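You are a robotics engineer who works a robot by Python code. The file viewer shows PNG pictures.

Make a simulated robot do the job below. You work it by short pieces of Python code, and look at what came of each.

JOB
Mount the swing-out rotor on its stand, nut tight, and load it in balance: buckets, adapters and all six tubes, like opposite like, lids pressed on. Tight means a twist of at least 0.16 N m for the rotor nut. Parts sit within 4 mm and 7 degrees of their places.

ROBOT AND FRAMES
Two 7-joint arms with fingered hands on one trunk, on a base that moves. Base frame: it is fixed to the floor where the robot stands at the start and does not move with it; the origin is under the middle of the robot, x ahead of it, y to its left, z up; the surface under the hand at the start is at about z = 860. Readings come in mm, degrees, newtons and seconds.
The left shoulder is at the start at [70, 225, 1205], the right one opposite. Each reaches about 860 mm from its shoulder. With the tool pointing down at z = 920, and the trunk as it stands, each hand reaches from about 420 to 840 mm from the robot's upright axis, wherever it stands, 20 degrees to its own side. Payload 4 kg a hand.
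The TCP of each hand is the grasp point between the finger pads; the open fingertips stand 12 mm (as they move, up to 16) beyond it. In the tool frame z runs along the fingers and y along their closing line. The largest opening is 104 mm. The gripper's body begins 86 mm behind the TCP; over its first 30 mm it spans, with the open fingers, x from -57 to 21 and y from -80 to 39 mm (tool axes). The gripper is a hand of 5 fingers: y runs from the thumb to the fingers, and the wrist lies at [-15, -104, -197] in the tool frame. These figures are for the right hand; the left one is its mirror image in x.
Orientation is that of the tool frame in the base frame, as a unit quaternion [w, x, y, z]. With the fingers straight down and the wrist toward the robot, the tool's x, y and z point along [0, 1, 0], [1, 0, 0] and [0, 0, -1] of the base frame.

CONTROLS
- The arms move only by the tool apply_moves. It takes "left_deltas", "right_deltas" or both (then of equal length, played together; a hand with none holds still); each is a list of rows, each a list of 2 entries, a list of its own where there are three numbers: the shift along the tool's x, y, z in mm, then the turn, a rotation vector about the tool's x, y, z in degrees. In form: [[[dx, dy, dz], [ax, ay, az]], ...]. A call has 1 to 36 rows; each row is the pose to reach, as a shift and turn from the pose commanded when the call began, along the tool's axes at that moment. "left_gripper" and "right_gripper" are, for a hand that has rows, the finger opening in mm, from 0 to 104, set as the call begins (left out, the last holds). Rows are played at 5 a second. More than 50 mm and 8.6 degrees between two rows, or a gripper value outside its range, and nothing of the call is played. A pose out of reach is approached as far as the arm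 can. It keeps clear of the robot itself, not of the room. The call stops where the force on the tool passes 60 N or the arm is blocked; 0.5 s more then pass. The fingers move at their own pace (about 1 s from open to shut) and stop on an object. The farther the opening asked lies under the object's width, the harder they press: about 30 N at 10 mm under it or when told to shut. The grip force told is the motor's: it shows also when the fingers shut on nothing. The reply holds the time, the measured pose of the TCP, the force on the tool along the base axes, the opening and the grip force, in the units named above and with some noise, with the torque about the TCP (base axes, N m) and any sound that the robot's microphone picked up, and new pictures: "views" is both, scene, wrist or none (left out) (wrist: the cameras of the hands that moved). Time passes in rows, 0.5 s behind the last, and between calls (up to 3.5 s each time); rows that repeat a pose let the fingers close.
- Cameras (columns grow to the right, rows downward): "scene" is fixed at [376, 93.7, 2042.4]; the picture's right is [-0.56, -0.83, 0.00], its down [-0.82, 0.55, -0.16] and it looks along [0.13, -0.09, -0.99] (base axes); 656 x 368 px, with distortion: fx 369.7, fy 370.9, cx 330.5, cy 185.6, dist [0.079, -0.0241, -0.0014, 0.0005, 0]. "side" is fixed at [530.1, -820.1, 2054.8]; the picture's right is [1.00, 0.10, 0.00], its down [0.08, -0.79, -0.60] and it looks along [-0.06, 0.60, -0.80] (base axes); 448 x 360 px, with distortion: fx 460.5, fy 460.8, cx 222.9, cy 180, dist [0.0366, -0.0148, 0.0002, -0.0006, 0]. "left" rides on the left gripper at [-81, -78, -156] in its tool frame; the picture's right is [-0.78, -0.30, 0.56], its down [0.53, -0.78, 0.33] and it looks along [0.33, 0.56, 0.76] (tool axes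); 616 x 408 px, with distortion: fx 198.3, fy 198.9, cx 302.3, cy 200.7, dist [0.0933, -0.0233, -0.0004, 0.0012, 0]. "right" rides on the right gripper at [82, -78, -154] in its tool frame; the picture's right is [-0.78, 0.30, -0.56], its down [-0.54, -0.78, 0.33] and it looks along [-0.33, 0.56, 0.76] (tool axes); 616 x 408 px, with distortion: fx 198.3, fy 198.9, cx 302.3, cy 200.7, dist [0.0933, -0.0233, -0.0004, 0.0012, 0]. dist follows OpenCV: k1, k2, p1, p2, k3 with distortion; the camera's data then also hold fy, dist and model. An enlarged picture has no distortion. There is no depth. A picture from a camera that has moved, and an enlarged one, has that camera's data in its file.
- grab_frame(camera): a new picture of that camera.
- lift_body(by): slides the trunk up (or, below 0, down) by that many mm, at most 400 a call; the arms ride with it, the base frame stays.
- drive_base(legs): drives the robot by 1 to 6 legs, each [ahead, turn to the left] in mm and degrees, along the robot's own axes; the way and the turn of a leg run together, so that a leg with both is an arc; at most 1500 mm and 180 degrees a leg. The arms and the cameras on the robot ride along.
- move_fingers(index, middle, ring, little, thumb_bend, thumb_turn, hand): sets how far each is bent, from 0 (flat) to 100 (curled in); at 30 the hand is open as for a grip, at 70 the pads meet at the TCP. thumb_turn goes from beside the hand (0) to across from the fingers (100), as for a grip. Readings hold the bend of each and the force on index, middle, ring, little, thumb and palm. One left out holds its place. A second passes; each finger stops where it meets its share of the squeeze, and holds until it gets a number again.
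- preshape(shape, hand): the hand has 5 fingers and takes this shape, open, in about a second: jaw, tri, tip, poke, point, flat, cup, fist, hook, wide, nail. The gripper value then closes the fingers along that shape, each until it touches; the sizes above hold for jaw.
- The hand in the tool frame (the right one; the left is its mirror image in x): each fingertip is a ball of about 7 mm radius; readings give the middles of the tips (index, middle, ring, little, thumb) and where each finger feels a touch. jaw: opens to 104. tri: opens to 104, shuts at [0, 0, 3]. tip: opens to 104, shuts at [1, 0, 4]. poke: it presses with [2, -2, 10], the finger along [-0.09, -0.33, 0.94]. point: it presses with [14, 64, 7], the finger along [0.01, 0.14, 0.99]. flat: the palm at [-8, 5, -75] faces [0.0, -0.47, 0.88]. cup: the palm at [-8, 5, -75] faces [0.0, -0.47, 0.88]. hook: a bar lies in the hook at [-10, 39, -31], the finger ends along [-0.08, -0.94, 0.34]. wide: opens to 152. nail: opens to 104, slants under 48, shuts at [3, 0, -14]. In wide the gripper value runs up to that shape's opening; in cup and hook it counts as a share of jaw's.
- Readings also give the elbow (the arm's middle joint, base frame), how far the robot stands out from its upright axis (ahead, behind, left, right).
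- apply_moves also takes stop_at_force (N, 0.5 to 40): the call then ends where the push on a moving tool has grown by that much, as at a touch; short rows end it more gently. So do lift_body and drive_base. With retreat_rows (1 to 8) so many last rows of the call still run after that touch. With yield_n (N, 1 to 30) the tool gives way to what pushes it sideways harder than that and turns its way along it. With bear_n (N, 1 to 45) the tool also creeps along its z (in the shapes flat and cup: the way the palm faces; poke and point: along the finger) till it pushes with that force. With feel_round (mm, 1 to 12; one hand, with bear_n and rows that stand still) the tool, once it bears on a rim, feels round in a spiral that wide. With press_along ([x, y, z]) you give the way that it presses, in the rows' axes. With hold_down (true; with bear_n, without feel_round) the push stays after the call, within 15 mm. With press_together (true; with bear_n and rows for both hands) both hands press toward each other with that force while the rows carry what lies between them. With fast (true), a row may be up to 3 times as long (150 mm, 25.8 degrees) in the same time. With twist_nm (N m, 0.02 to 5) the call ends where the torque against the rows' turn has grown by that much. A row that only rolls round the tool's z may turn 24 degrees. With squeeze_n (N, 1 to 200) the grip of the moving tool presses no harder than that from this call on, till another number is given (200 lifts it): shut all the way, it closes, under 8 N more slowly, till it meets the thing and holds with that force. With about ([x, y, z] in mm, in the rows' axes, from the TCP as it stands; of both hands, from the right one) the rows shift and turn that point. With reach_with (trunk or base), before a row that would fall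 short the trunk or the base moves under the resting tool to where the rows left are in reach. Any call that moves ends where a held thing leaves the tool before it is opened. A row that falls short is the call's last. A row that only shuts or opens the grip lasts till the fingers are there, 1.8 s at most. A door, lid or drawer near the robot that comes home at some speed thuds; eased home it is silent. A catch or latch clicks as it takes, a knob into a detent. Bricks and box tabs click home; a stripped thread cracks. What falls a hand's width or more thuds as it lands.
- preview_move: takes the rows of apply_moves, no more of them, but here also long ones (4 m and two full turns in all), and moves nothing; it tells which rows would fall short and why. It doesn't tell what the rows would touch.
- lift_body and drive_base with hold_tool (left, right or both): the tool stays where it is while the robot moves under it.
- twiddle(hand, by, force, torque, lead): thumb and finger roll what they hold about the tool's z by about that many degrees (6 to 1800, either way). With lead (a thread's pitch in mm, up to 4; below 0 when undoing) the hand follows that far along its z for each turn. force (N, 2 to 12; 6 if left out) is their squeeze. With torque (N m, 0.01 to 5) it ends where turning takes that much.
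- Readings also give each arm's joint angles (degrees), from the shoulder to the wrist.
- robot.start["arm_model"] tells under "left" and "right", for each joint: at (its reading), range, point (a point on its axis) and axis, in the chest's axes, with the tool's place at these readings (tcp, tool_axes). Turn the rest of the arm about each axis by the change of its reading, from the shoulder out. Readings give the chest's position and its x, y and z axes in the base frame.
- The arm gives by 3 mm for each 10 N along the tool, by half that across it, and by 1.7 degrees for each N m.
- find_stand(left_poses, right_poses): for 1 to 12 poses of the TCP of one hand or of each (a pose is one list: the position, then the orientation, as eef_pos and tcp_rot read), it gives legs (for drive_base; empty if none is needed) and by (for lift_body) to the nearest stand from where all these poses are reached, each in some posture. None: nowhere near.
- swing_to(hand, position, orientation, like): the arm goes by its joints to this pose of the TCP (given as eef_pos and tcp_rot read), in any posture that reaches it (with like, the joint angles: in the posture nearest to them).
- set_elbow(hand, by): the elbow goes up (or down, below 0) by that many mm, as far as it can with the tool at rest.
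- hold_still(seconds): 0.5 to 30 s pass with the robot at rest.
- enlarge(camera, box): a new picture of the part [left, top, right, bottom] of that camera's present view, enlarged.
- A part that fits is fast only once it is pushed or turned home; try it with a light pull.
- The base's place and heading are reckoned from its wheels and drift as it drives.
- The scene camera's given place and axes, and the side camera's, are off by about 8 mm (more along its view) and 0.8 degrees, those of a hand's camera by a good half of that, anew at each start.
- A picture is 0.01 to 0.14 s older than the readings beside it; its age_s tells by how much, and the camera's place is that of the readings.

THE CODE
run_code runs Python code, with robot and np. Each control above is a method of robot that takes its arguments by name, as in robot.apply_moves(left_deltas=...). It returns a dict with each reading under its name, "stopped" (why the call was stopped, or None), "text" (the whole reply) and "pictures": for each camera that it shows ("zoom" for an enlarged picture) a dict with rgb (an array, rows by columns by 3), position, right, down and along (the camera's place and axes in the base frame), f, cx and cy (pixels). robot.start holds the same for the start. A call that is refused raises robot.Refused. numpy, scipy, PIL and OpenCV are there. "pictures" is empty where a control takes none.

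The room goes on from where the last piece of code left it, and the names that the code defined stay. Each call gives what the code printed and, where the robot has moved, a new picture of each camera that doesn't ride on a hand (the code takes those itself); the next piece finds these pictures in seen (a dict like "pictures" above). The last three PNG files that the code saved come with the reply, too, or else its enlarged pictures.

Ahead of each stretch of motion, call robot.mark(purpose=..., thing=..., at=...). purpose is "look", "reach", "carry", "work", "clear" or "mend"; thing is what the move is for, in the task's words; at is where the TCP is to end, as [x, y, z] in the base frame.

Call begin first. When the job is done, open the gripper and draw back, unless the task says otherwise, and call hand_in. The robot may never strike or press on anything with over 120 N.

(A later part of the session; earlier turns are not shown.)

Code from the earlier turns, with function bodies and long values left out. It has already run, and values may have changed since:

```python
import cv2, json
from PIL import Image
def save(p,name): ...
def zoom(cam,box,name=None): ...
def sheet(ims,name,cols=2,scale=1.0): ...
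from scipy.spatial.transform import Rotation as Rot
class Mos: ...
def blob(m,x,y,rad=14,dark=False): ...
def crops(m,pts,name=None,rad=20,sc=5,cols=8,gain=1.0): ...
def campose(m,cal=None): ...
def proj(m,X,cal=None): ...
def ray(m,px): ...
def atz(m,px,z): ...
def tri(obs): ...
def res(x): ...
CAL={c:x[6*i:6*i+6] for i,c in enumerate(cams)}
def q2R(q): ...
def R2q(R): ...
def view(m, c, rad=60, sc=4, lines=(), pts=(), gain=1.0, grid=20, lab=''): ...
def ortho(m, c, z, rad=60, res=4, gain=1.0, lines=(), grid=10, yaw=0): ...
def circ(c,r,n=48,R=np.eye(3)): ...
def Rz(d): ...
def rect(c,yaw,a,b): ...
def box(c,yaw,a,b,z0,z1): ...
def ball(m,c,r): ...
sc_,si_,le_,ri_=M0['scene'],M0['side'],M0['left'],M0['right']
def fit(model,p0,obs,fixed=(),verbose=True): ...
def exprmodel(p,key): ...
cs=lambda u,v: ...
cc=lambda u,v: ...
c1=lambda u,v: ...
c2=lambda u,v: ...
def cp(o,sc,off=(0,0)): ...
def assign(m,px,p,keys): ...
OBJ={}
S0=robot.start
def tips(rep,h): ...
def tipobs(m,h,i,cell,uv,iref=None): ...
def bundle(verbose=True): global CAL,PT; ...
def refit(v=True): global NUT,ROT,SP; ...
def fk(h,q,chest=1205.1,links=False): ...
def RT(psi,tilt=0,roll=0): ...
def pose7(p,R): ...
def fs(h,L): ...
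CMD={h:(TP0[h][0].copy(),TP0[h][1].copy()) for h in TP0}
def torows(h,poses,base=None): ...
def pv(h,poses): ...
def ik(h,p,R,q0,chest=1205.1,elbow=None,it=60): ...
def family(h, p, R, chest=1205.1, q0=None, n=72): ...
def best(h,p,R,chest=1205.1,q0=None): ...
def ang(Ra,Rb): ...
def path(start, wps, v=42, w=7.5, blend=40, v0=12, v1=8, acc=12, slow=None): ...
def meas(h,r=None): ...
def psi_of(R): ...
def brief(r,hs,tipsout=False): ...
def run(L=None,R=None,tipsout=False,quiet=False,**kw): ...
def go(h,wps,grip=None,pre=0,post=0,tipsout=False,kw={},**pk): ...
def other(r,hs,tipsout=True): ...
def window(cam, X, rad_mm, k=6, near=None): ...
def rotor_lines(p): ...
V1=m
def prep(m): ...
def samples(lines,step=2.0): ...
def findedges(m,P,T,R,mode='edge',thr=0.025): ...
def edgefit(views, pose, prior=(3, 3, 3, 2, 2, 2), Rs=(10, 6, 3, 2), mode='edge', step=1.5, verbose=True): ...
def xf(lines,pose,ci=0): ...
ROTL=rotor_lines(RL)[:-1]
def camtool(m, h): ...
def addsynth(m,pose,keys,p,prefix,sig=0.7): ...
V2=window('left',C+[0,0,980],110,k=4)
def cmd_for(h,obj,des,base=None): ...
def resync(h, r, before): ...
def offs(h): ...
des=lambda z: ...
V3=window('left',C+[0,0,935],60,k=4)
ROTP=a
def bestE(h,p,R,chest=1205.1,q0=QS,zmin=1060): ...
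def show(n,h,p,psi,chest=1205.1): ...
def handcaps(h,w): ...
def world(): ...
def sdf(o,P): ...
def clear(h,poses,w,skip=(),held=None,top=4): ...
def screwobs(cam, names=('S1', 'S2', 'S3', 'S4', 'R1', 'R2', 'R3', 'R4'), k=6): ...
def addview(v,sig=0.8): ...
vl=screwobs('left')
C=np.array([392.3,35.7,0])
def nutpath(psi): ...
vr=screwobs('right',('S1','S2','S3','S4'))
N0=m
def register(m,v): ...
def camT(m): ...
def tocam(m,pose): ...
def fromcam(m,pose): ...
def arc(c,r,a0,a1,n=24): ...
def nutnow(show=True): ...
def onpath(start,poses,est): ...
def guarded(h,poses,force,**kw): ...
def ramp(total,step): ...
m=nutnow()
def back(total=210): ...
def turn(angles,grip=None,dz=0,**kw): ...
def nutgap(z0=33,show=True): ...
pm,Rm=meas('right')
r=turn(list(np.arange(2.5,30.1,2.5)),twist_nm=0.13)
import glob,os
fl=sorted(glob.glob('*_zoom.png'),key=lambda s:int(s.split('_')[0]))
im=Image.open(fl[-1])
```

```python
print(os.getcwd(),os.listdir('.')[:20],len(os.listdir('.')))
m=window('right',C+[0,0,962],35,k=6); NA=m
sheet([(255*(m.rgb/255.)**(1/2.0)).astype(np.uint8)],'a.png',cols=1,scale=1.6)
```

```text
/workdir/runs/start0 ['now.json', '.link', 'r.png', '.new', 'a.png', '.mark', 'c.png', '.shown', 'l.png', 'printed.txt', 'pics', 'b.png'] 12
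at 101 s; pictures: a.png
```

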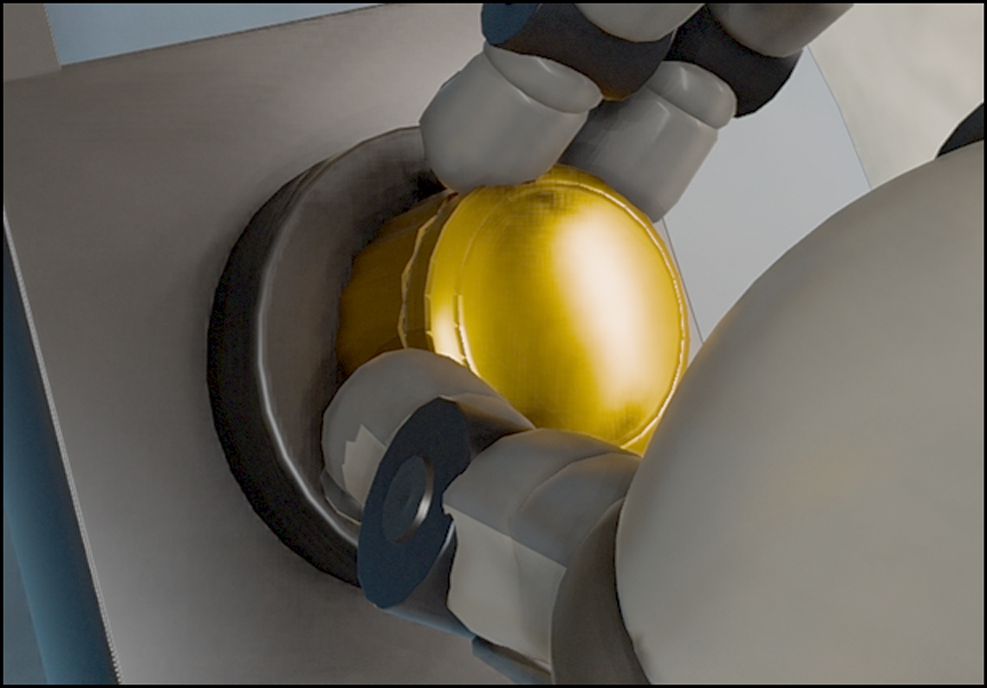

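```python
robot.mark(purpose='work',thing='rotor nut',at=[392,36,968])
r=turn([0,0]+ramp(-90,22),grip=44,dz=2.3)
NB=window('right',C+[0,0,962],35,k=6); wB=window('right',C+[0,0,940],95,k=4)
r=turn([0,0,0],grip=0,squeeze_n=45); print(r['right_fingertips'])
```

```text
t 103.0 stopped: None chest [0.2, -0.4, 1209.7] ["right joints allow a turn about the tool's z of: [110.0, -30.0]"]
  right [393.6  36.4 967.8] dp [ 1.58  0.53 -0.5 ] psi 45.5 dR [ 0.21 -0.09 -0.14] F [0.3, -1.0, 0.0] M [-0.02, 0.01, 0.02] w 44.6 g 0.0 ff [0.0, 0.0, 0.0, 0.0, 0.1, 0.1] q [104.4, 22.6, -113.0, 128.0, 50.8, -53.0, 77.3] elb [375.4, -333.2, 1279.9]
turned -90.0
t 105.3 stopped: None chest [0.0, -0.8, 1209.7] ['left_mean force: [0.03, 0.03, -0.02]', 'right_mean force: [-0.16, -0.35, 0.14]', 'right_touch: [[6.9, 12.8, 3.0], [-5.7, 13.5, 4.8], -, -, [0.3, -16.0, 2.5]]', "right joints allow a turn about the tool's z of: [110.0, -30.0]"]
  right [392.5  36.5 968.5] dp [0.48 0.63 0.2 ] psi 45.2 dR [ 0.06 -0.15 -0.39] F [-0.7, -1.2, -0.5] M [-0.02, -0.02, -0.01] w 21.1 g 22.4 ff [13.5, 15.5, 0.0, 0.0, 27.4, 0.0] q [104.4, 22.5, -113.0, 128.0, 50.7, -53.3, 77.5] elb [374.7, -334.2, 1278.7]
turned 0
[[8.5, 16.9, 3.3], [-8.1, 17.2, 3.3], [-25.1, -6.6, -64.5], [-36.7, -5.6, -68.7], [-0.3, -21.1, 2.7]]
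at 105 s; pictures: scene, side, 362_zoom.png, 363_zoom.png, 364_zoom.png
```

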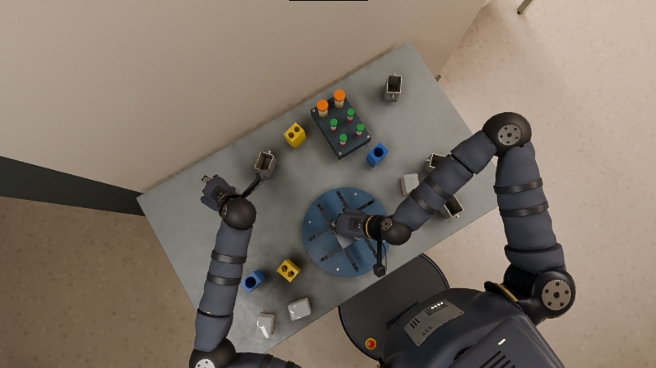

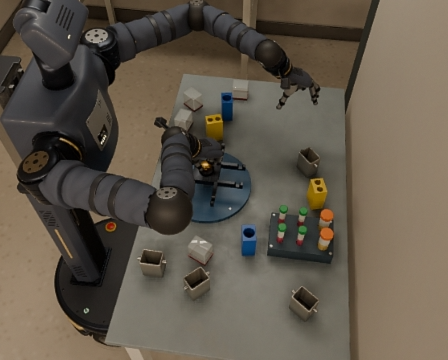

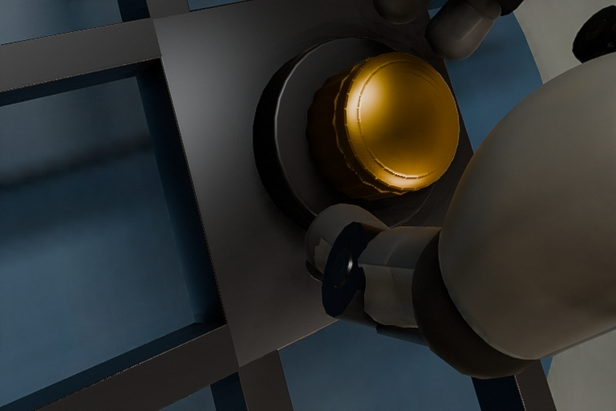

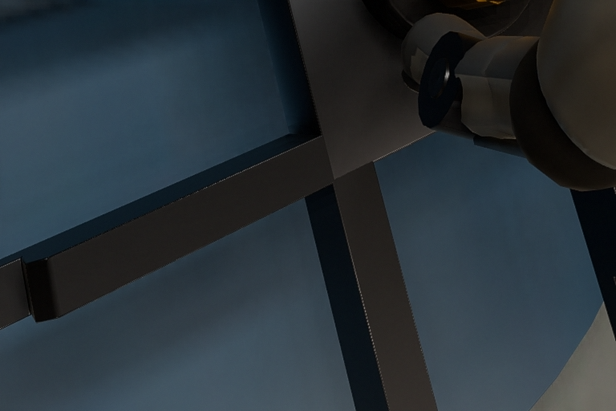

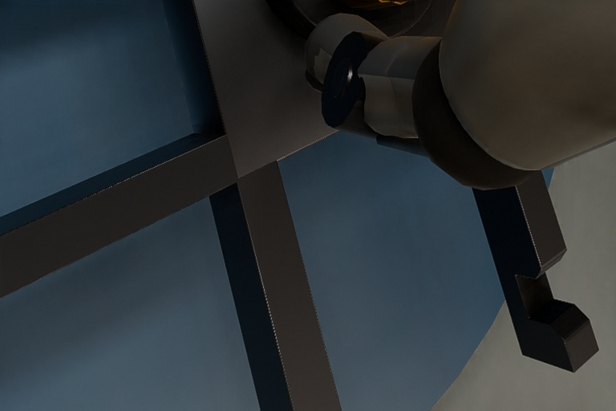

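```python
def nopic(): sheet([np.zeros((8,8,3))],'a.png',cols=1)
r=turn([4,8,12,16,20],twist_nm=0.24); print(r['right_fingertips'])
NC=window('right',C+[0,0,962],35,k=6); wC=window('right',C+[0,0,940],95,k=4)
def reg(w,*ms):
    w.adj=None
    b=edgefit([(w,ROTL[:-1])],ROTP,prior=(3,3,3,.3,.3,.5),Rs=(12,8,5,3,2),verbose=False)
    D=ROTP[1]@b[1].T; p=camT(w)[0]; adj=np.r_[Rot.from_matrix(D.T).as_rotvec(),ROTP[0]+D@(p-b[0])-p]
    for m in (w,)+ms: m.adj=adj
    return adj
reg(wB,NB); reg(wC,NC)
def unroll(m,a0=-300,a1=-60):
    t=np.radians(np.arange(a0,a1,0.25)); z=np.arange(974,951,-0.08)
    X=np.stack([392.15+15.5*np.cos(t)[None]+0*z[:,None],35.7+15.5*np.sin(t)[None]+0*z[:,None],z[:,None]+0*t[None]],-1)
    p=proj(m,X).astype(np.float32); im=(255*(cv2.remap(m.rgb,p[...,0],p[...,1],cv2.INTER_CUBIC)/255.)**(1/2.2)).astype(np.uint8)
    for a in range(a0,a1,20): cv2.putText(im,str(a),((a-a0)*4,12),0,.4,(0,255,255)); cv2.line(im,((a-a0)*4,0),((a-a0)*4,20),(0,255,255))
    return im
sheet([unroll(NB),unroll(NC)],'a.png',cols=1)
```

```text
t 107.1 stopped: stopped in row 4 (right hand): the torque grew by the amount asked; the commanded pose is now the measured one chest [0.2, -0.7, 1209.3] ['right_touch: [[6.6, 12.6, 4.6], [-7.4, 13.9, 4.1], -, -, [-2.8, -16.9, 1.5]]', "right joints allow a turn about the tool's z of: [100.0, -40.0]", 'stopped in row 4 (right hand): the torque grew by the amount asked; the commanded pose is now the measured one']
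  right [391.4  37.1 967.7] dp [-0.8   1.19 -0.6 ] psi 33.9 dR [ 0.36 -0.06  0.  ] F [-0.2, -1.4, 0.2] M [0.0, 0.01, 0.21] w 18.8 g 30.4 ff [17.2, 16.3, 0.1, 0.0, 29.7, 0.1] q [103.2, 19.4, -111.2, 129.0, 49.1, -63.5, 90.2] elb [379.7, -317.8, 1274.2]
turned 11.67045272575865
[[8.6, 14.0, 4.2], [-7.9, 18.4, 4.2], [-25.4, -4.4, -65.0], [-36.9, -4.9, -70.2], [-4.7, -21.6, 1.5]]
at 107 s; pictures: scene, side, a.png
```

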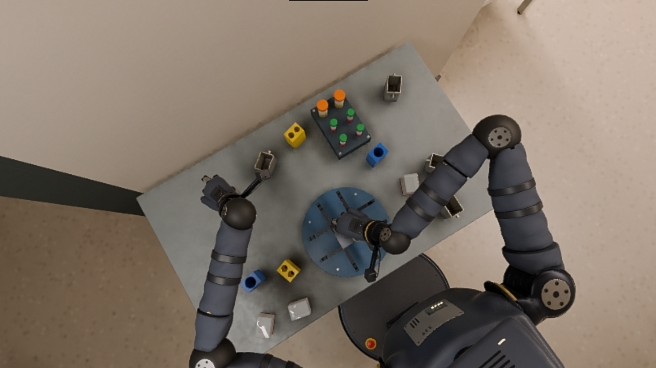

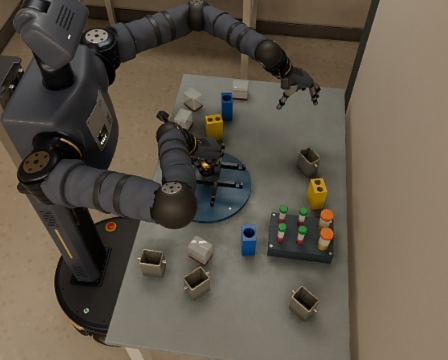

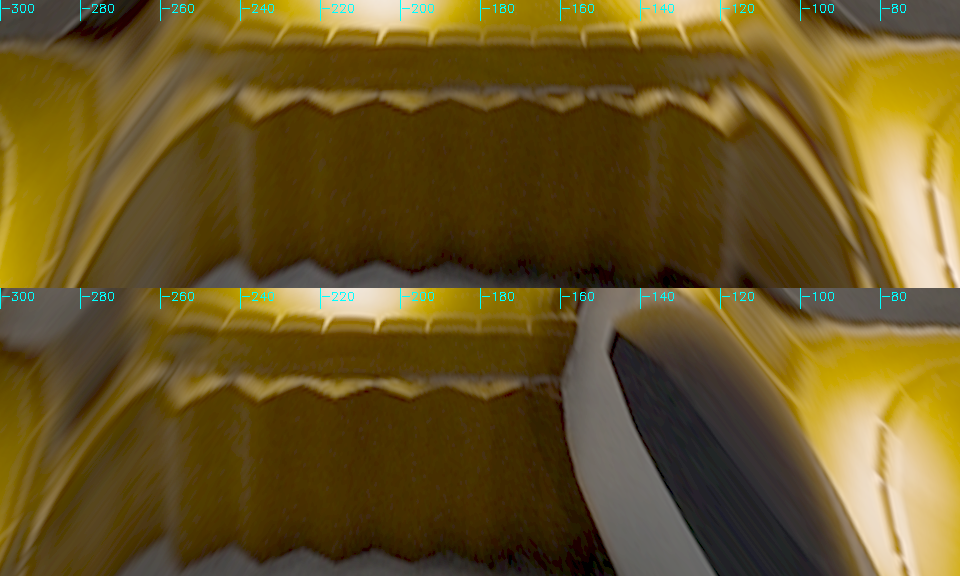

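```python
pm,Rm=meas('right'); CMD['right']=(pm+[0.5,-0.5,0.3],RT(psi_of(Rm)))
NUT=np.array([392.15,35.55,973.])
def gpose(n,psi,dz): o=OBJ[n]; return np.array([o['x'],o['y'],o['zt']-dz]),RT(psi)
def nearpsi(n,psi,long=False):
    y=OBJ[n]['yaw']+(0 if long else 90); return y+180*np.round((psi-y)/180)
def up(pose,z): return np.array([pose[0][0],pose[0][1],z]),pose[1]
g=gpose('K2',nearpsi('K2',51),7.5); print(g[0],psi_of(g[1]))
ps=[CMD['right']]+path(CMD['right'],[up(CMD['right'],1025),up(g,1015),g],v=44,v0=10,v1=5,acc=11,blend=[30,50])
print(len(ps),clear('right',ps[3:],62,skip=['K2']),pv('right',ps)[:200])
robot.mark(purpose='clear',thing='rotor nut',at=[392,36,1020])
robot.mark(purpose='reach',thing='bucket',at=g[0].round().tolist())
r=run(R=ps,right_gripper=62,squeeze_n=22)
m=window('right',g[0]-[0,0,25],60,k=5); G0=m
def rrect(a,b,r,z,n=4):
    P=[]
    for k,(sx,sy) in enumerate([(1,1),(-1,1),(-1,-1),(1,-1)]):
        for t in np.linspace(0,90,n): P.append([sx*(a-r)+r*np.cos(np.radians(90*k+t)),sy*(b-r)+r*np.sin(np.radians(90*k+t)),z])
    return np.array(P+P[:1])
def opose(n): o=OBJ[n]; return np.array([o['x'],o['y'],o['zt']]),Rz(o['yaw'])
KL=[rrect(27.6,20.5,3,0),rrect(28.7,21.7,4,-73)]+[circ([s*39.5,0,-15.5],4.7,R=Rot.from_euler('y',90,degrees=True).as_matrix()) for s in(1,-1)]
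sheet([view(m,g[0]-[0,0,20],(290,260),1.6,gain=1.5,lines=xf(KL,opose('K2')),grid=50)],'a.png',cols=1)
```

```text
[ 692.04 -341.76  927.51] 51.31306753492613
19 [('G2', (27.0, 2)), ('nut', (46.9, 2)), ('G1', (51.6, 2)), ('G4', (52.6, 5))] every row is in reach; right fingertips at the last pose, as now bent (base frame): [[693.0, -325.0, 921.0], [708.0, -333.0, 921.0], [708.0, -362.0, 990.0], [717.0, -370.0, 995.0], [681.0, -361.0, 923
t 112.3 stopped: None chest [1.2, -0.1, 1213.5] ["right joints allow a turn about the tool's z of: [40.0, -10.0]"]
  right [ 689.9 -342.   922.9] dp [-2.14 -0.24 -4.61] psi 51.0 dR [ 0.25  0.03 -0.32] F [0.5, -0.7, 0.8] M [0.0, 0.03, 0.04] w 60.9 g 0.1 ff [0.0, 0.0, 0.1, 0.1, 0.0, 0.0] q [82.4, 40.9, -94.5, 43.2, 125.6, -57.6, -61.2] elb [330.2, -424.8, 1177.3]
at 112 s; pictures: scene, side, a.png
```

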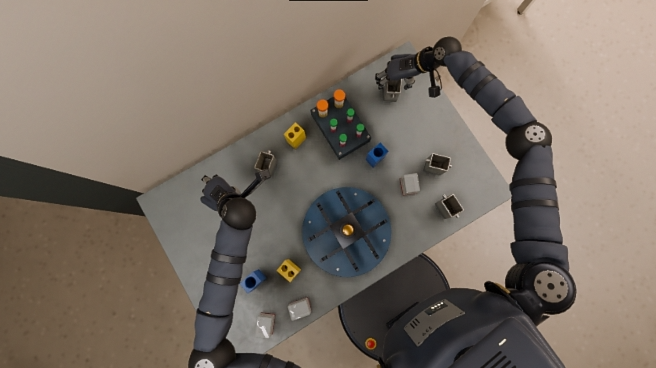

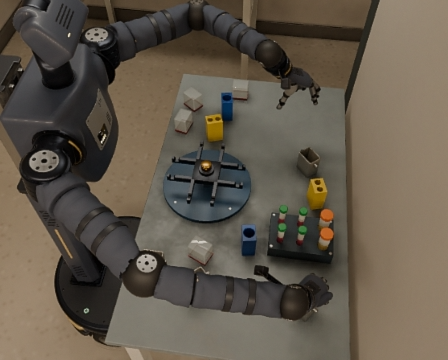

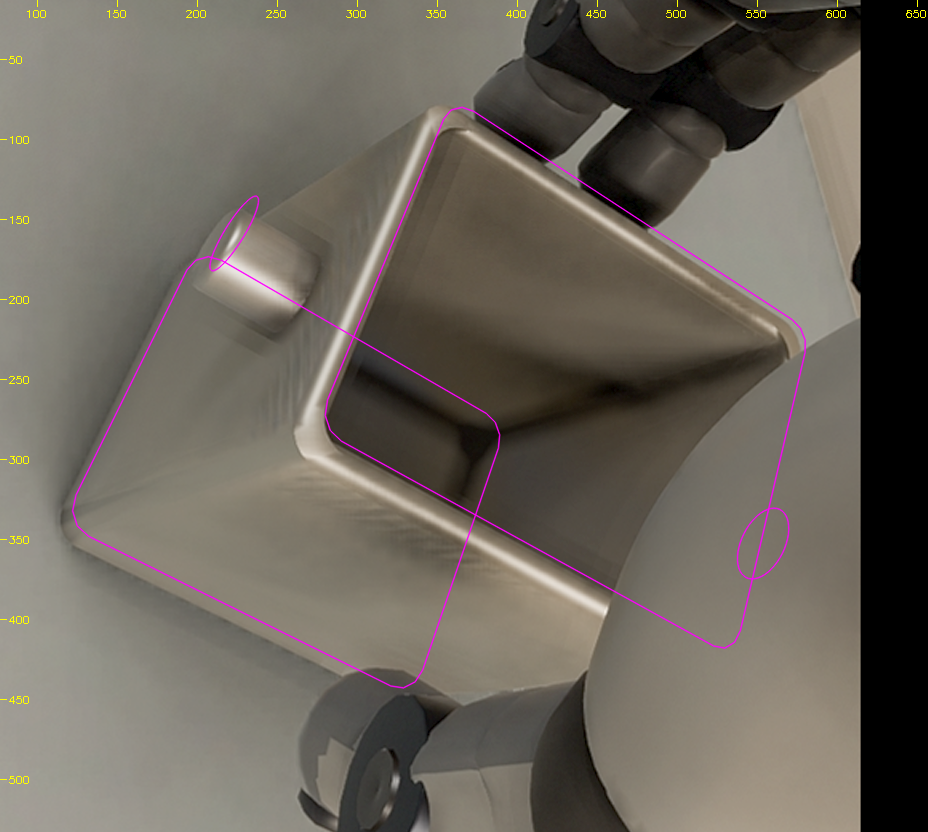

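```python
MOUNT={'right':[], 'left':[]}
def addmount(m):
    p,R=meas(m.cam,getattr(m,'read',S0)); MOUNT[m.cam].append((R.T@(m.pos-p),m.R@R))
for mm in(le_,ri_,V1,V2,V3,vl,vr,N0,NA,NB,NC,G0): addmount(mm)
def toolincam(h):
    t=np.mean([a for a,b in MOUNT[h]],0); u,_,vt=np.linalg.svd(np.mean([b for a,b in MOUNT[h]],0)); Rc=u@vt
    c=CAL[h]; t=t+Rc.T@c[3:]; Rc=Rot.from_rotvec(c[:3]).as_matrix()@Rc
    return -Rc@t,Rc
def intool(h,pc): p,R=toolincam(h); return R.T@(pc[0]-p),R.T@pc[1]
def toolpose(m): return fromcam(m,toolincam(m.cam))
def silbox(m,pose,a,b,r,z0,z1,rb=0,bottom=True,top=False):
    c=pose[1].T@(camT(m)[0]-pose[0]); P=rrect(a,b,r,0,n=12)[:,:2]; d=P-c[:2]; c0=-c[:2]
    an=np.arctan2(c0[0]*d[:,1]-c0[1]*d[:,0],d@c0); L=[np.array([[*P[i],z0+rb+2],[*P[i],z1-3]]) for i in(an.argmin(),an.argmax())]
    if bottom:
        for ax,half,oth in((0,a,b),(1,b,a)):
            if abs(c[ax])>half+3:
                s=np.sign(c[ax]); el=np.arctan2(c[2]-z0,abs(c[ax])-half); u=s*(half-rb+rb*np.sin(el)); z=z0+rb-rb*np.cos(el)
                e=[[u,t*(oth-r-1),z] if ax==0 else [t*(oth-r-1),u,z] for t in(-1,1)]; L.append(np.array(e))
    return L
def straight(a,b,z,r=4): return [np.array([[s*a,-b+r,z],[s*a,b-r,z]]) for s in(1,-1)]+[np.array([[-a+r,s*b,z],[a-r,s*b,z]]) for s in(1,-1)]
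def fitK(ms,pose,prior=(4,4,3,2,2,3),Rs=(16,10,6,3,2),verbose=True):
    p=pose
    for RR,pr in((Rs,prior),((3,2),prior)):
        vs=[]
        for m in ms: vs+=[(m,straight(27.6,20.5,-0.2),'ridge'),(m,silbox(m,p,28.8,21.7,4,-75,0,rb=2))]
        p=edgefit(vs,p,prior=pr,Rs=RR,step=1.0,verbose=verbose and RR==Rs)
    return p
def eul(R): return np.r_[np.degrees([-R[1,2],R[0,2]]),np.degrees(np.arctan2(R[1,0],R[0,0]))]
b=fitK([G0],opose('K2'),prior=(4,4,3,.4,.4,2)); print(b[0],eul(b[1]),opose('K2')[0])
print('bucket top centre in tool',intool('right',tocam(G0,b))[0],'tool by cam',toolpose(G0)[0])
sheet([view(G0,g[0]-[0,0,20],(290,260),1.3,gain=1.5,lines=xf(straight(27.6,20.5,-0.2)+silbox(G0,b,28.8,21.7,4,-75,0,rb=2)+KL[2:],b),grid=50)],'a.png',cols=1)
```

```text
fit d [-1.68 -0.91 -1.51  0.08 -0.39  0.19] ['right 116/116 in, med 0.09', 'right 108/140 in, med 0.22']
[ 690.36 -342.67  933.51] [  0.08  -0.41 -38.5 ] [ 692.04 -341.76  935.01]
bucket top centre in tool [ -1.44   0.78 -11.1 ] tool by cam [ 688.74 -342.33  922.42]
at 112 s; pictures: a.png
```

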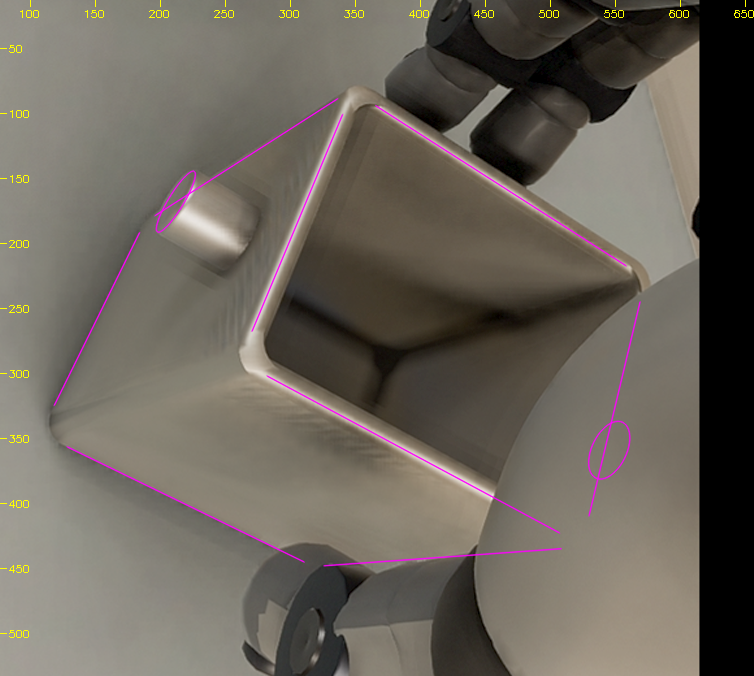

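```python
Vs=window('side',C+[0,0,935],130); Vc=window('scene',C+[0,0,935],130)
ROTL=ROTL[:-1] if len(ROTL)==21 else ROTL
ROTP=edgefit([(Vc,ROTL),(Vs,ROTL)],ROTP,prior=(2,2,2,1,1,2),Rs=(4,3,2)); print(ROTP[0],eul(ROTP[1]))
RY=eul(ROTP[1])[2]; ROTP=(ROTP[0],Rz(RY))
KTOP=ROTP[0][2]+6.4+4.7+15.5
SLOT={n:np.r_[(ROTP[0]+Rz(RY)@np.array(v))[:2],KTOP] for n,v in dict(F=[100,0,0],N=[-100,0,0],L=[0,100,0],R=[0,-100,0]).items()}; print(SLOT)
HELD={}
def close(h,w,squeeze=None,n=1):
    kw={h+'_gripper':w}
    if squeeze: kw['squeeze_n']=squeeze
    r=run(**{'L' if h=='left' else 'R':[CMD[h]]*n},quiet=True,**kw); print('closed',h,r[h+'_gripper_width'],r[h+'_gripper_force'],r[h+'_finger forces'],r.get(h+'_touch'),r[h+'_wrist_force']); return r
def heldspheres(kind,top):
    a,b,hh={'K':(28.8,21.8,75),'Y':(25.5,18.5,88),'B':(25.5,18.5,88),'L':(28.8,21.8,59),'G':(8.5,8.5,120),'O':(14.5,14.5,115)}[kind]
    if kind in 'GO': return np.array([[0,0,top+z,a,99] for z in np.linspace(a,hh-a,8)])
    return np.array([[x,y,top+z,6,99] for x in np.linspace(-a+6,a-6,4) for y in(-b+6,0,b-6) for z in np.linspace(6,hh-6,5)]+([[s*35,0,top+15.5,5,99] for s in(1,-1)] if kind=='K' else []))
HELD['right']=tocam(G0,b)
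r=close('right',20,22)
robot.mark(purpose='carry',thing='bucket',at=(SLOT['L']-[0,0,11]).round().tolist())
hv=(SLOT['L']+[0,0,-11+75-7.5+12+2],RT(RY+90))
ps=path(CMD['right'],[up(CMD['right'],1075),up(hv,1075),hv],v=44,v0=10,v1=5,acc=11,blend=[55,30])
print(len(ps),clear('right',ps[2:],44,skip=['K2'],held=heldspheres('K',-11)),pv('right',ps)[:200]); nopic()
```

```text
fit d [ 0.03 -0.03  0.38 -0.04 -0.04 -0.16] ['scene 755/901 in, med 0.46', 'side 839/854 in, med 0.15']
[392.33  35.88 921.67] [-0.06  0.04 -2.48]
{'F': array([492.23,  31.56, 948.27]), 'N': array([292.42,  40.21, 948.27]), 'L': array([396.65, 135.79, 948.27]), 'R': array([388.  , -64.02, 948.27])}
closed right 36.9 21.8 [10.3, 9.9, 0.0, 0.0, 20.1, 0.1] [[8.7, 21.3, 3.6], [-9.1, 22.8, 4.3], None, None, [-0.2, -21.3, 2.4]] [-0.7, 0.1, 0.4]
21 [('rotor2', (15.2, 99)), ('rotor3', (15.2, 99)), ('G2', (30.2, 99)), ('nut', (41.4, 99))] every row is in reach; right fingertips at the last pose, as now bent (base frame): [[391.0, 162.0, 1015.0], [408.0, 161.0, 1015.0], [422.0, 127.0, 1080.0], [433.0, 127.0, 1085.0], [396.0, 109.0, 1016
at 114 s; pictures: scene, side, a.png
```

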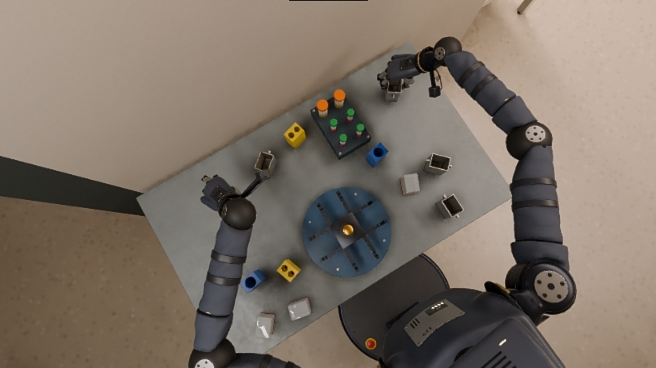

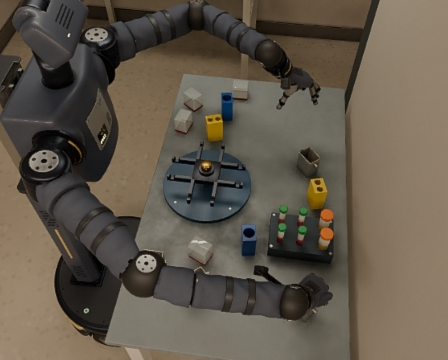

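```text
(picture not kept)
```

```python
r=run(R=ps+[ps[-1]])
def hover_meas(h,target,rad=75,k=5):
    m=window(h,target,rad,k=k); addmount(m)
    w=window(h,ROTP[0]+[0,0,19],105,k=3.5); adj=reg(w,m); print('cam adj',np.degrees(adj[:3]),adj[3:])
    return m,w
m,w=hover_meas('right',SLOT['L']+[0,0,40])
g0=fromcam(m,HELD['right']); b=fitK([m],g0,prior=(3,3,3,3,3,3)); print(b[0],eul(b[1]),'bottom',b[0]+b[1]@[0,0,-75],'slot',SLOT['L'],'tool',toolpose(m)[0])
def showK(m,b,w=None,c=None):
    ims=[view(m,b[0]-[0,0,35],(290,260),1.3,gain=1.7,lines=xf(straight(27.6,20.5,-0.2)+silbox(m,b,28.8,21.7,4,-75,0,rb=2)+KL[2:],b)+xf(ROTL,ROTP,1),grid=0)]
    if w is not None: ims.append(view(w,ROTP[0]+[0,0,19],(290,260),1.3,gain=1.9,lines=xf(ROTL,ROTP,1),grid=0))
    sheet(ims,'a.png',cols=2)
showK(m,b,w)
```

```text
t 118.4 stopped: None chest [-0.1, -0.6, 1208.6] ['right_touch: [[7.9, 21.9, 3.8], [-8.6, 21.5, 3.8], -, -, [-1.1, -22.2, 3.2]]', "right joints allow a turn about the tool's z of: [10.0, -100.0]"]
  right [ 396.4  135.8 1019.6] dp [-0.25  0.01  0.83] psi 87.0 dR [ 0.12  0.11 -0.5 ] F [0.3, -1.5, -0.2] M [-0.03, 0.0, -0.01] w 36.2 g 22.2 ff [10.0, 10.1, 0.1, 0.1, 20.1, 0.1] q [107.6, 10.7, -107.0, 104.7, 101.7, -35.9, 3.7] elb [384.1, -268.0, 1300.5]
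cam adj [0.11 0.27 0.11] [-1.81  0.98  0.06]
fit d [ 0.43 -1.15  1.83 -0.76  0.1   0.69] ['right 89/99 in, med 0.10', 'right 133/140 in, med 0.20']
[ 399.01  136.49 1032.24] [-0.57 -0.58 -1.86] bottom [399.76 135.75 957.25] slot [396.65 135.79 948.27] tool [ 396.92  136.87 1019.38]
at 118 s; pictures: scene, side, a.png
```

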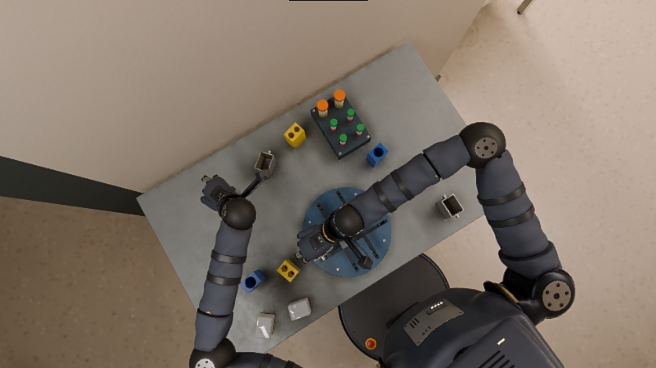

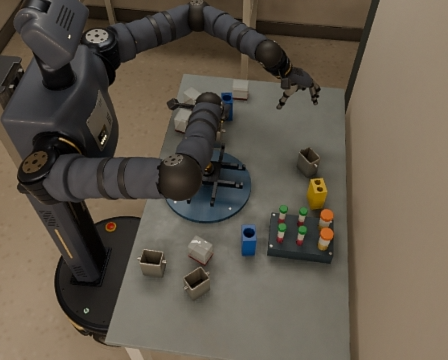

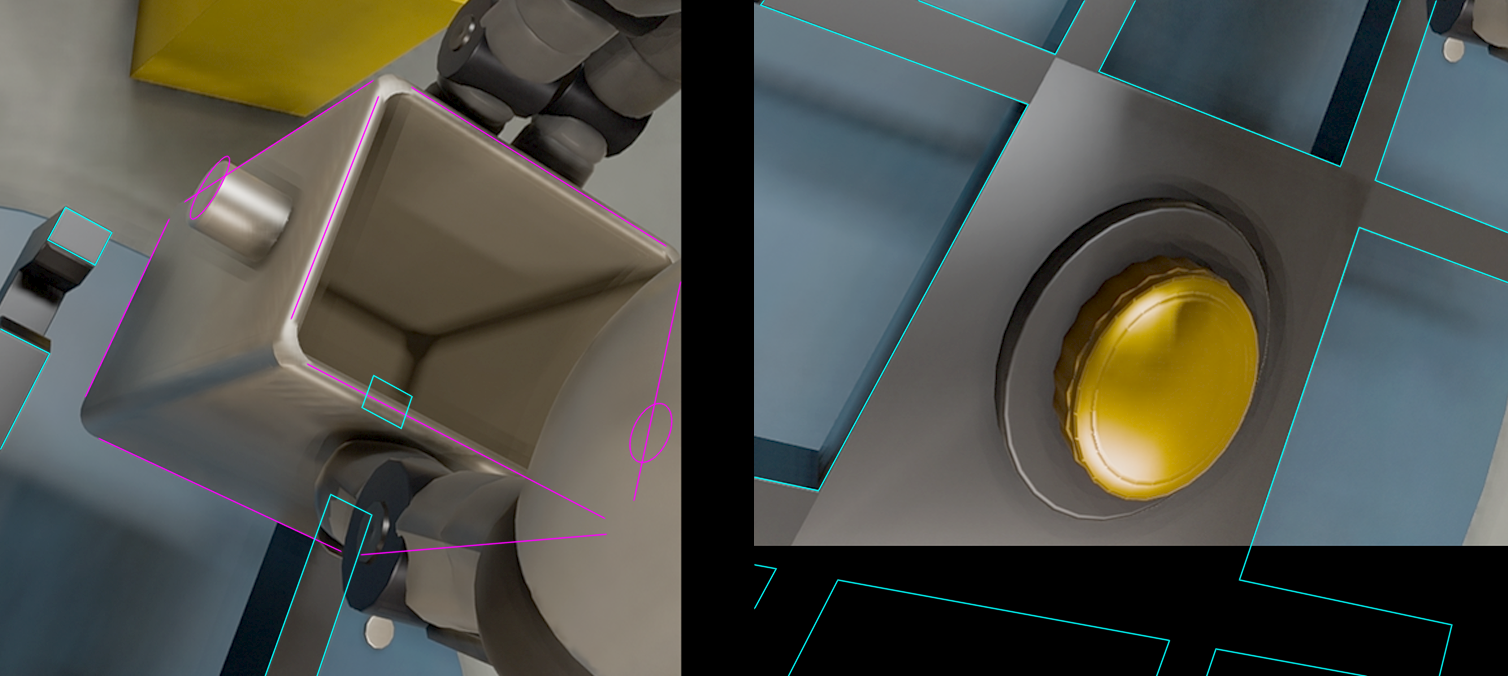

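```python
def fitK(ms,pose,prior=(4,4,3,2,2,3),Rs=(16,10,6,3,2),verbose=True):
    p=pose
    for it in range(2):
        vs=[]
        for m in ms: vs+=[(m,straight(27.6,20.5,-0.2),'ridge'),(m,silbox(m,p,28.8,21.7,4,-75,0,rb=2))]
        p=edgefit(vs,pose,prior=prior,Rs=Rs,step=1.0,verbose=verbose and it==1)
    return p
b=fitK([m],g0,prior=(3,3,0.4,3,3,3)); print(b[0],eul(b[1]),'bottom',b[0]+b[1]@[0,0,-75])
def symyaw(R,target):
    y=eul(R)[2]; return target+180*np.round((y-target)/180)
def insert(h,b,top,yaw,entry,force=6,over=1.5,v=5,**kw):
    # b: held pose (top centre); top: where the top centre is to end; entry: height above it at which the correction must be done
    Rd=Rz(symyaw(b[1],yaw)); top=np.asarray(top,float)
    w=[cmd_for(h,b,(top+[0,0,z],Rd)) for z in(entry,-over)]
    ps=path(CMD[h],w,v=v,v0=3,v1=2.5,acc=2,blend=1.5); print('rows',len(ps),'first shift',w[0][0]-CMD[h][0])
    return guarded(h,ps,force,**kw)
r=insert('right',b,SLOT['L'],RY,75-7.5+7)
m,w=hover_meas('right',SLOT['L']-[0,0,20]); b2=fitK([m],fromcam(m,tocam(m_prev:=m,(SLOT['L'],Rz(symyaw(b[1],RY))))),prior=(3,3,2,3,3,3)); print(b2[0],eul(b2[1]),'tool',toolpose(m)[0]); showK(m,b2)
```

```text
fit d [ 0.81 -0.73  0.74 -0.89  0.21  0.75] ['right 98/100 in, med 0.29', 'right 128/141 in, med 0.38']
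[ 399.39  136.91 1031.15] [-0.7  -0.46 -1.81] bottom [399.99 136.   956.15]
rows 18 first shift [-2.85 -0.94 -8.37]
t 123.0 stopped: stopped in row 18 (right hand): the force on the tool changed by as much as was asked; the commanded pose now lies on the row's line, as far along as the tool got chest [-1.2, -0.3, 1207.5] ['right_touch: [[8.2, 20.8, 4.4], [-9.1, 22.0, 3.9], -, -, [-1.1, -21.7, 3.0]]', "right joints allow a turn about the tool's z of: [0.0, 0.0]", "stopped in row 18 (right hand): the force on the tool changed by as much as was asked; the commanded pose now lies on the row's line, as far along as the tool got"]
  right [393.8 136.1 938.1] dp [-0.    1.25  3.7 ] psi 86.7 dR [ 0.35  0.32 -0.18] F [-0.8, -0.8, 1.0] M [-0.04, 0.01, -0.01] w 36.1 g 22.1 ff [10.4, 10.2, 0.1, 0.0, 21.8, 0.0] q [101.7, 8.1, -115.5, 104.0, 90.3, -26.5, 9.7] elb [395.1, -254.0, 1266.6]
  resync [393.8  134.85 938.1 ] short by [ 0.   0.  -3.7]
cam adj [-0.26  0.    0.04] [-0.02 -0.05  1.24]
fit d [ 1.    1.42 -1.05  0.45  1.03  0.21] ['right 104/104 in, med 0.15', 'right 51/69 in, med 0.23']
[397.65 137.21 947.22] [ 0.44  1.03 -2.26] tool [394.04 136.64 939.08]
at 123 s; pictures: scene, side, a.png
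```

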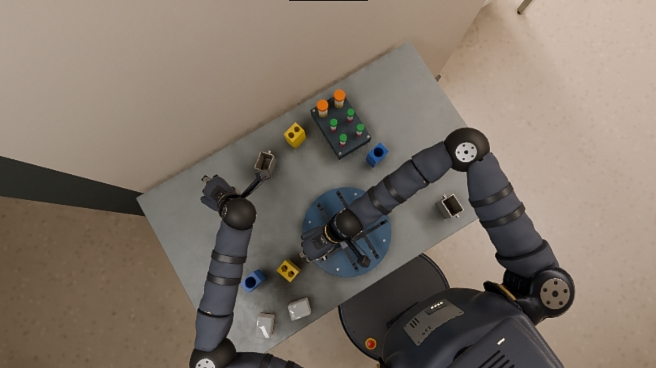

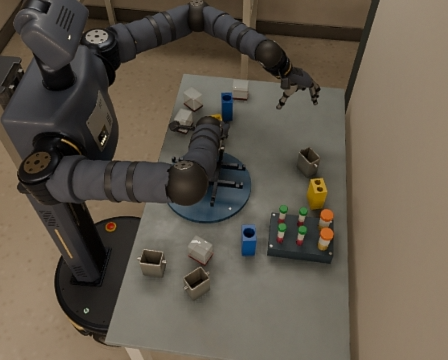

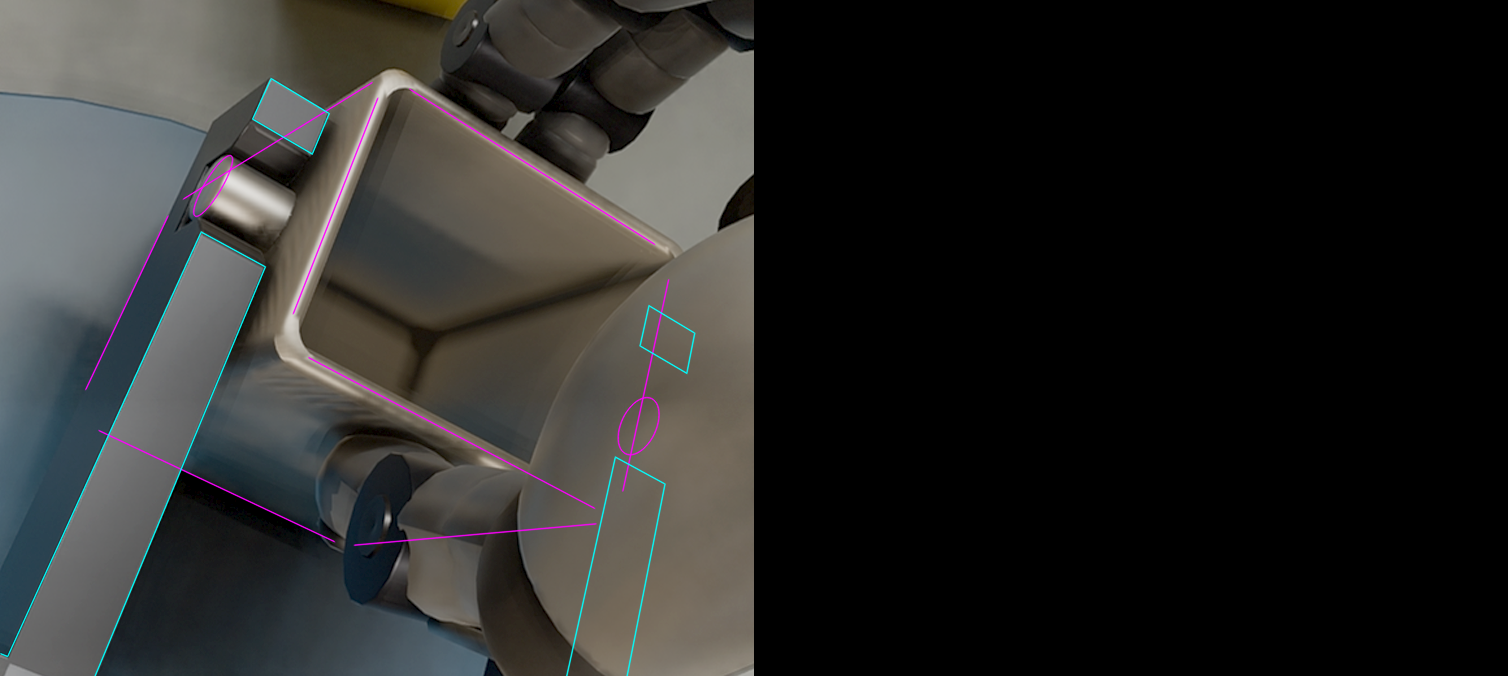

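```python
def setobj(n,pose): OBJ[n].update(x=pose[0][0],y=pose[0][1],zt=pose[0][2],yaw=eul(pose[1])[2])
setobj('K2',(SLOT['L'],Rz(RY)))
def reachpath(h,g,zc,z2=None,pre=1,v=44,blend=(30,45),via=()):
    return [CMD[h]]*pre+path(CMD[h],[up(CMD[h],zc)]+list(via)+[up(g,z2 or zc),g],v=v,v0=9,v1=5,acc=11,blend=[blend[0]]+[60]*len(via)+[blend[1]])
g=gpose('K4',nearpsi('K4',87),9); print(g[0],psi_of(g[1]))
ps=reachpath('right',g,1015,1000)
print(len(ps),clear('right',ps[3:],62,skip=['K4']),pv('right',ps)[:200])
def graspview(h,n,show=True):
    m=window(h,opose(n)[0]-[0,0,33],60,k=5); addmount(m)
    b=FIT[n[0]]([m],opose(n),prior=(4,4,1.5,.4,.4,2)); t=intool(h,tocam(m,b))
    print(n,'fit',b[0],eul(b[1]),'top centre in tool',t[0],'axes',t[1][:,0]); HELD[h]=tocam(m,b)
    if show: sheet([view(m,b[0]-[0,0,25],(270,240),1.0,gain=1.5,lines=xf(LINES[n[0]](m,b),b),grid=0)],'a.png',cols=1)
    else: nopic()
    return m,b,t
FIT={'K':fitK}; LINES={'K':lambda m,b:straight(27.6,20.5,-0.2)+silbox(m,b,28.8,21.7,4,-75,0,rb=2)+KL[2:]}
robot.mark(purpose='reach',thing='bucket',at=g[0].round().tolist())
r=run(R=ps,right_gripper=62)
m,b,t=graspview('right','K4')
```

```text
[ 280.76 -267.84  925.99] 87.15633365261064
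17 [('nut', (26.5, 5)), ('hub', (44.6, 5)), ('K2', (50.0, 5)), ('table', (54.3, 2))] every row is in reach; right fingertips at the last pose, as now bent (base frame): [[273.0, -241.0, 919.0], [290.0, -241.0, 919.0], [305.0, -273.0, 987.0], [317.0, -274.0, 993.0], [279.0, -294.0, 919
t 127.6 stopped: None chest [0.4, -1.2, 1204.7] ["right joints allow a turn about the tool's z of: [20.0, -170.0]"]
  right [ 280.8 -266.5  920.7] dp [ 0.04  1.34 -5.29] psi 87.0 dR [ 0.58  0.1  -0.14] F [0.8, -1.1, -0.5] M [0.04, -0.01, -0.01] w 61.0 g 0.1 ff [0.1, 0.0, 0.0, 0.0, 0.0, 0.1] q [102.3, 97.3, -122.0, 135.4, 107.7, -54.5, -60.7] elb [48.0, -556.4, 1189.2]
fit d [ 0.11 -0.54 -2.3   0.44  0.07  0.39] ['right 113/113 in, med 0.04', 'right 97/119 in, med 0.20']
K4 fit [ 280.87 -268.38  932.7 ] [ 0.44  0.07 -2.45] top centre in tool [ -0.73  -1.6  -13.05] axes [-1.    0.01 -0.  ]
at 128 s; pictures: scene, side, a.png
```

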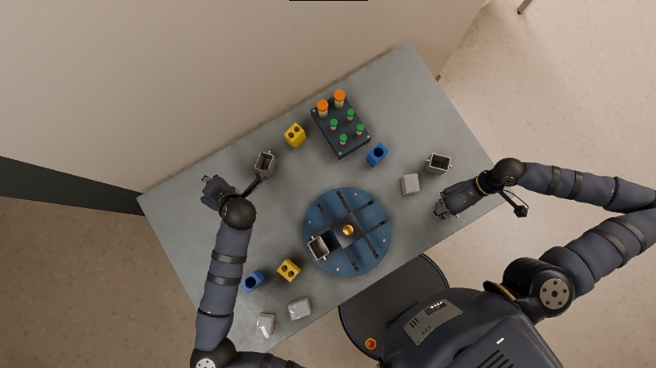

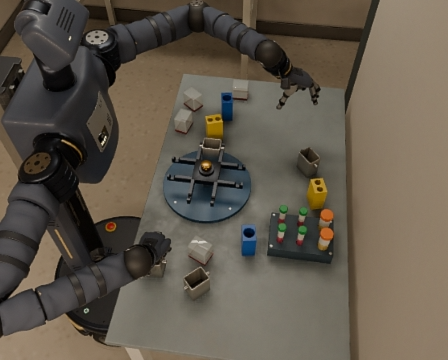

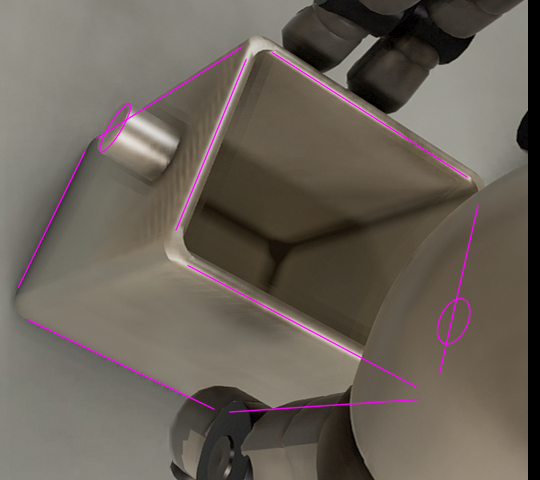

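```python
KF={h:dict(P=np.diag([1.,1,1]+[np.radians(.08)**2]*3),p=CMD[h][0].copy()) for h in CMD}
def skew(v): return np.array([[0,-v[2],v[1]],[v[2],0,-v[0]],[-v[1],v[0],0]])
def kf(h,r=None,say=False):
    k=KF[h]; p,R=CMD[h]; A=np.eye(6); A[:3,3:]=-skew(p-k['p']); P=A@k['P']@A.T+np.diag([.02]*3+[np.radians(.01)**2]*3)
    pm,Rm=meas(h,r); z=np.r_[pm-p,Rot.from_matrix(Rm@R.T).as_rotvec()]; Rn=np.diag([.9**2]*3+[np.radians(.2)**2]*3)
    K=P@np.linalg.inv(P+Rn); x=K@z; k['P']=(np.eye(6)-K)@P
    CMD[h]=(p+x[:3],Rot.from_rotvec(x[3:]).as_matrix()@R); k['p']=CMD[h][0].copy()
    if say: print('kf',h,x[:3],np.degrees(x[3:]))
p,R=CMD['right']; CMD['right']=(p+[-0.5,1.2,-4.8],Rot.from_rotvec(np.radians([0.47,0.12,-0.22])).as_matrix()@R); KF['right']=dict(P=np.diag([.6]*3+[np.radians(.1)**2]*3),p=CMD['right'][0].copy())
_run0=run
def run(L=None,R=None,**kw):
    r=_run0(L=L,R=R,**kw)
    if not r['stopped'] and not kw.get('quiet') and 'bear_n' not in kw and 'stop_at_force' not in kw:
        for h,x in(('left',L),('right',R)):
            if x and np.linalg.norm(r[h+'_wrist_force'])<4: kf(h,r)
    return r
_g0=guarded
def guarded(h,poses,force,**kw):
    r=_g0(h,poses,force,**kw)
    if r['stopped']: KF[h]['P'][2,2]+=2.0
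    return r
def hoverpose(h,t,top,yaw,psi,height):
    # t: object pose in the tool; returns the tool pose that puts its top centre at top+height, upright
    Rt=RT(psi); Ro=Rt@t[1]; Rt=Rz(symyaw(Ro,yaw)-eul(Ro)[2])@Rt
    return np.asarray(top,float)+[0,0,height]-Rt@t[0],Rt
def carry(h,hv,zc,name,t,w=44,via=(),v=44,blend=(55,30),z2=None,check=True):
    ps=path(CMD[h],[up(CMD[h],zc)]+list(via)+[up(hv,z2 or zc),hv],v=v,v0=9,v1=5,acc=11,blend=[blend[0]]+[60]*len(via)+[blend[1]])
    if check: print(len(ps),clear(h,ps[2:],w,skip=[name],held=heldspheres(name[0],t[0][2])),pv(h,ps)[:160])
    return ps
r=close('right',20,22)
hv=hoverpose('right',t,SLOT['R'],RY,RY+90,75-7.5+13)
ps=carry('right',hv,1035,'K4',t,blend=(40,20)); nopic()
```

```text
closed right 37.1 22.2 [10.4, 10.0, 0.1, 0.0, 20.2, 0.0] [[9.2, 20.6, 4.0], [-8.3, 21.0, 2.5], None, None, [-0.4, -22.5, 2.7]] [-1.3, -0.4, -0.7]
12 [('rotor3', (13.9, 99)), ('rotor2', (14.4, 99)), ('rotor1', (40.4, 99)), ('rotor4', (40.4, 99))] every row is in reach; right fingertips at the last pose, as now bent (base frame): [[380.0, -37.0, 1013.0], [397.0, -38.0, 1013.0], [411.0, -71.0, 1078.0], [42
at 129 s; pictures: scene, side, a.png
```

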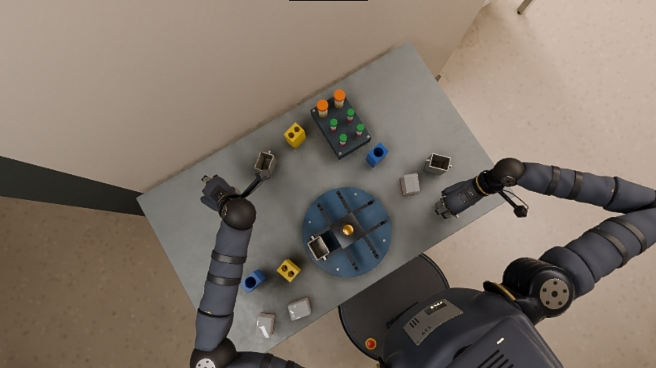

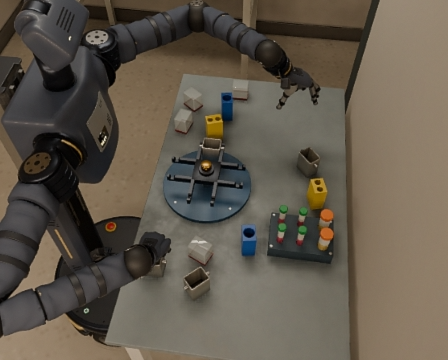

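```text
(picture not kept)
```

```python
robot.mark(purpose='carry',thing='bucket',at=(SLOT['R']-[0,0,12]).round().tolist())
r=run(R=ps+[ps[-1]])
def measK(h,slot):
    m,w=hover_meas(h,SLOT[slot]+[0,0,40])
    g0=fromcam(m,HELD[h]); b=fitK([m],g0,prior=(3,3,0.5,3,3,3)); print(b[0],eul(b[1]),'bottom',b[0]+b[1]@[0,0,-75],'slot',SLOT[slot],'tool',toolpose(m)[0],CMD[h][0])
    sheet([view(m,b[0]-[0,0,40],(290,260),1.1,gain=1.7,lines=xf(LINES['K'](m,b),b)+xf(ROTL,ROTP,1),grid=0)],'a.png',cols=1)
    return m,b
m,b=measK('right','R')
```

```text
t 131.9 stopped: None chest [0.2, -0.9, 1206.5] ['right_touch: [[9.0, 20.9, 4.1], [-8.9, 20.6, 3.7], -, -, [0.3, -23.6, 3.5]]', "right joints allow a turn about the tool's z of: [190.0, -180.0]"]
  right [ 386.2  -60.3 1017.2] dp [-1.17  2.08  1.48] psi 87.1 dR [-0.   -0.11  0.22] F [0.1, 0.5, -1.4] M [-0.03, 0.0, 0.02] w 36.4 g 21.7 ff [10.1, 9.9, 0.0, 0.1, 20.0, 0.0] q [108.4, 47.3, -109.5, 125.1, 107.6, -42.2, -17.7] elb [298.6, -454.6, 1275.5]
cam adj [0.08 0.05 0.13] [0.95 0.69 0.42]
fit d [-0.36 -0.36  0.11  0.68  0.31 -0.35] ['right 108/110 in, med 0.04', 'right 91/104 in, med 0.14']
[ 387.17  -62.18 1031.28] [ 0.43  0.11 -2.84] bottom [387.03 -61.62 956.28] slot [388.   -64.02 948.27] tool [ 386.98  -60.16 1018.07] [ 386.66  -61.4  1016.42]
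at 132 s; pictures: scene, side, a.png
```

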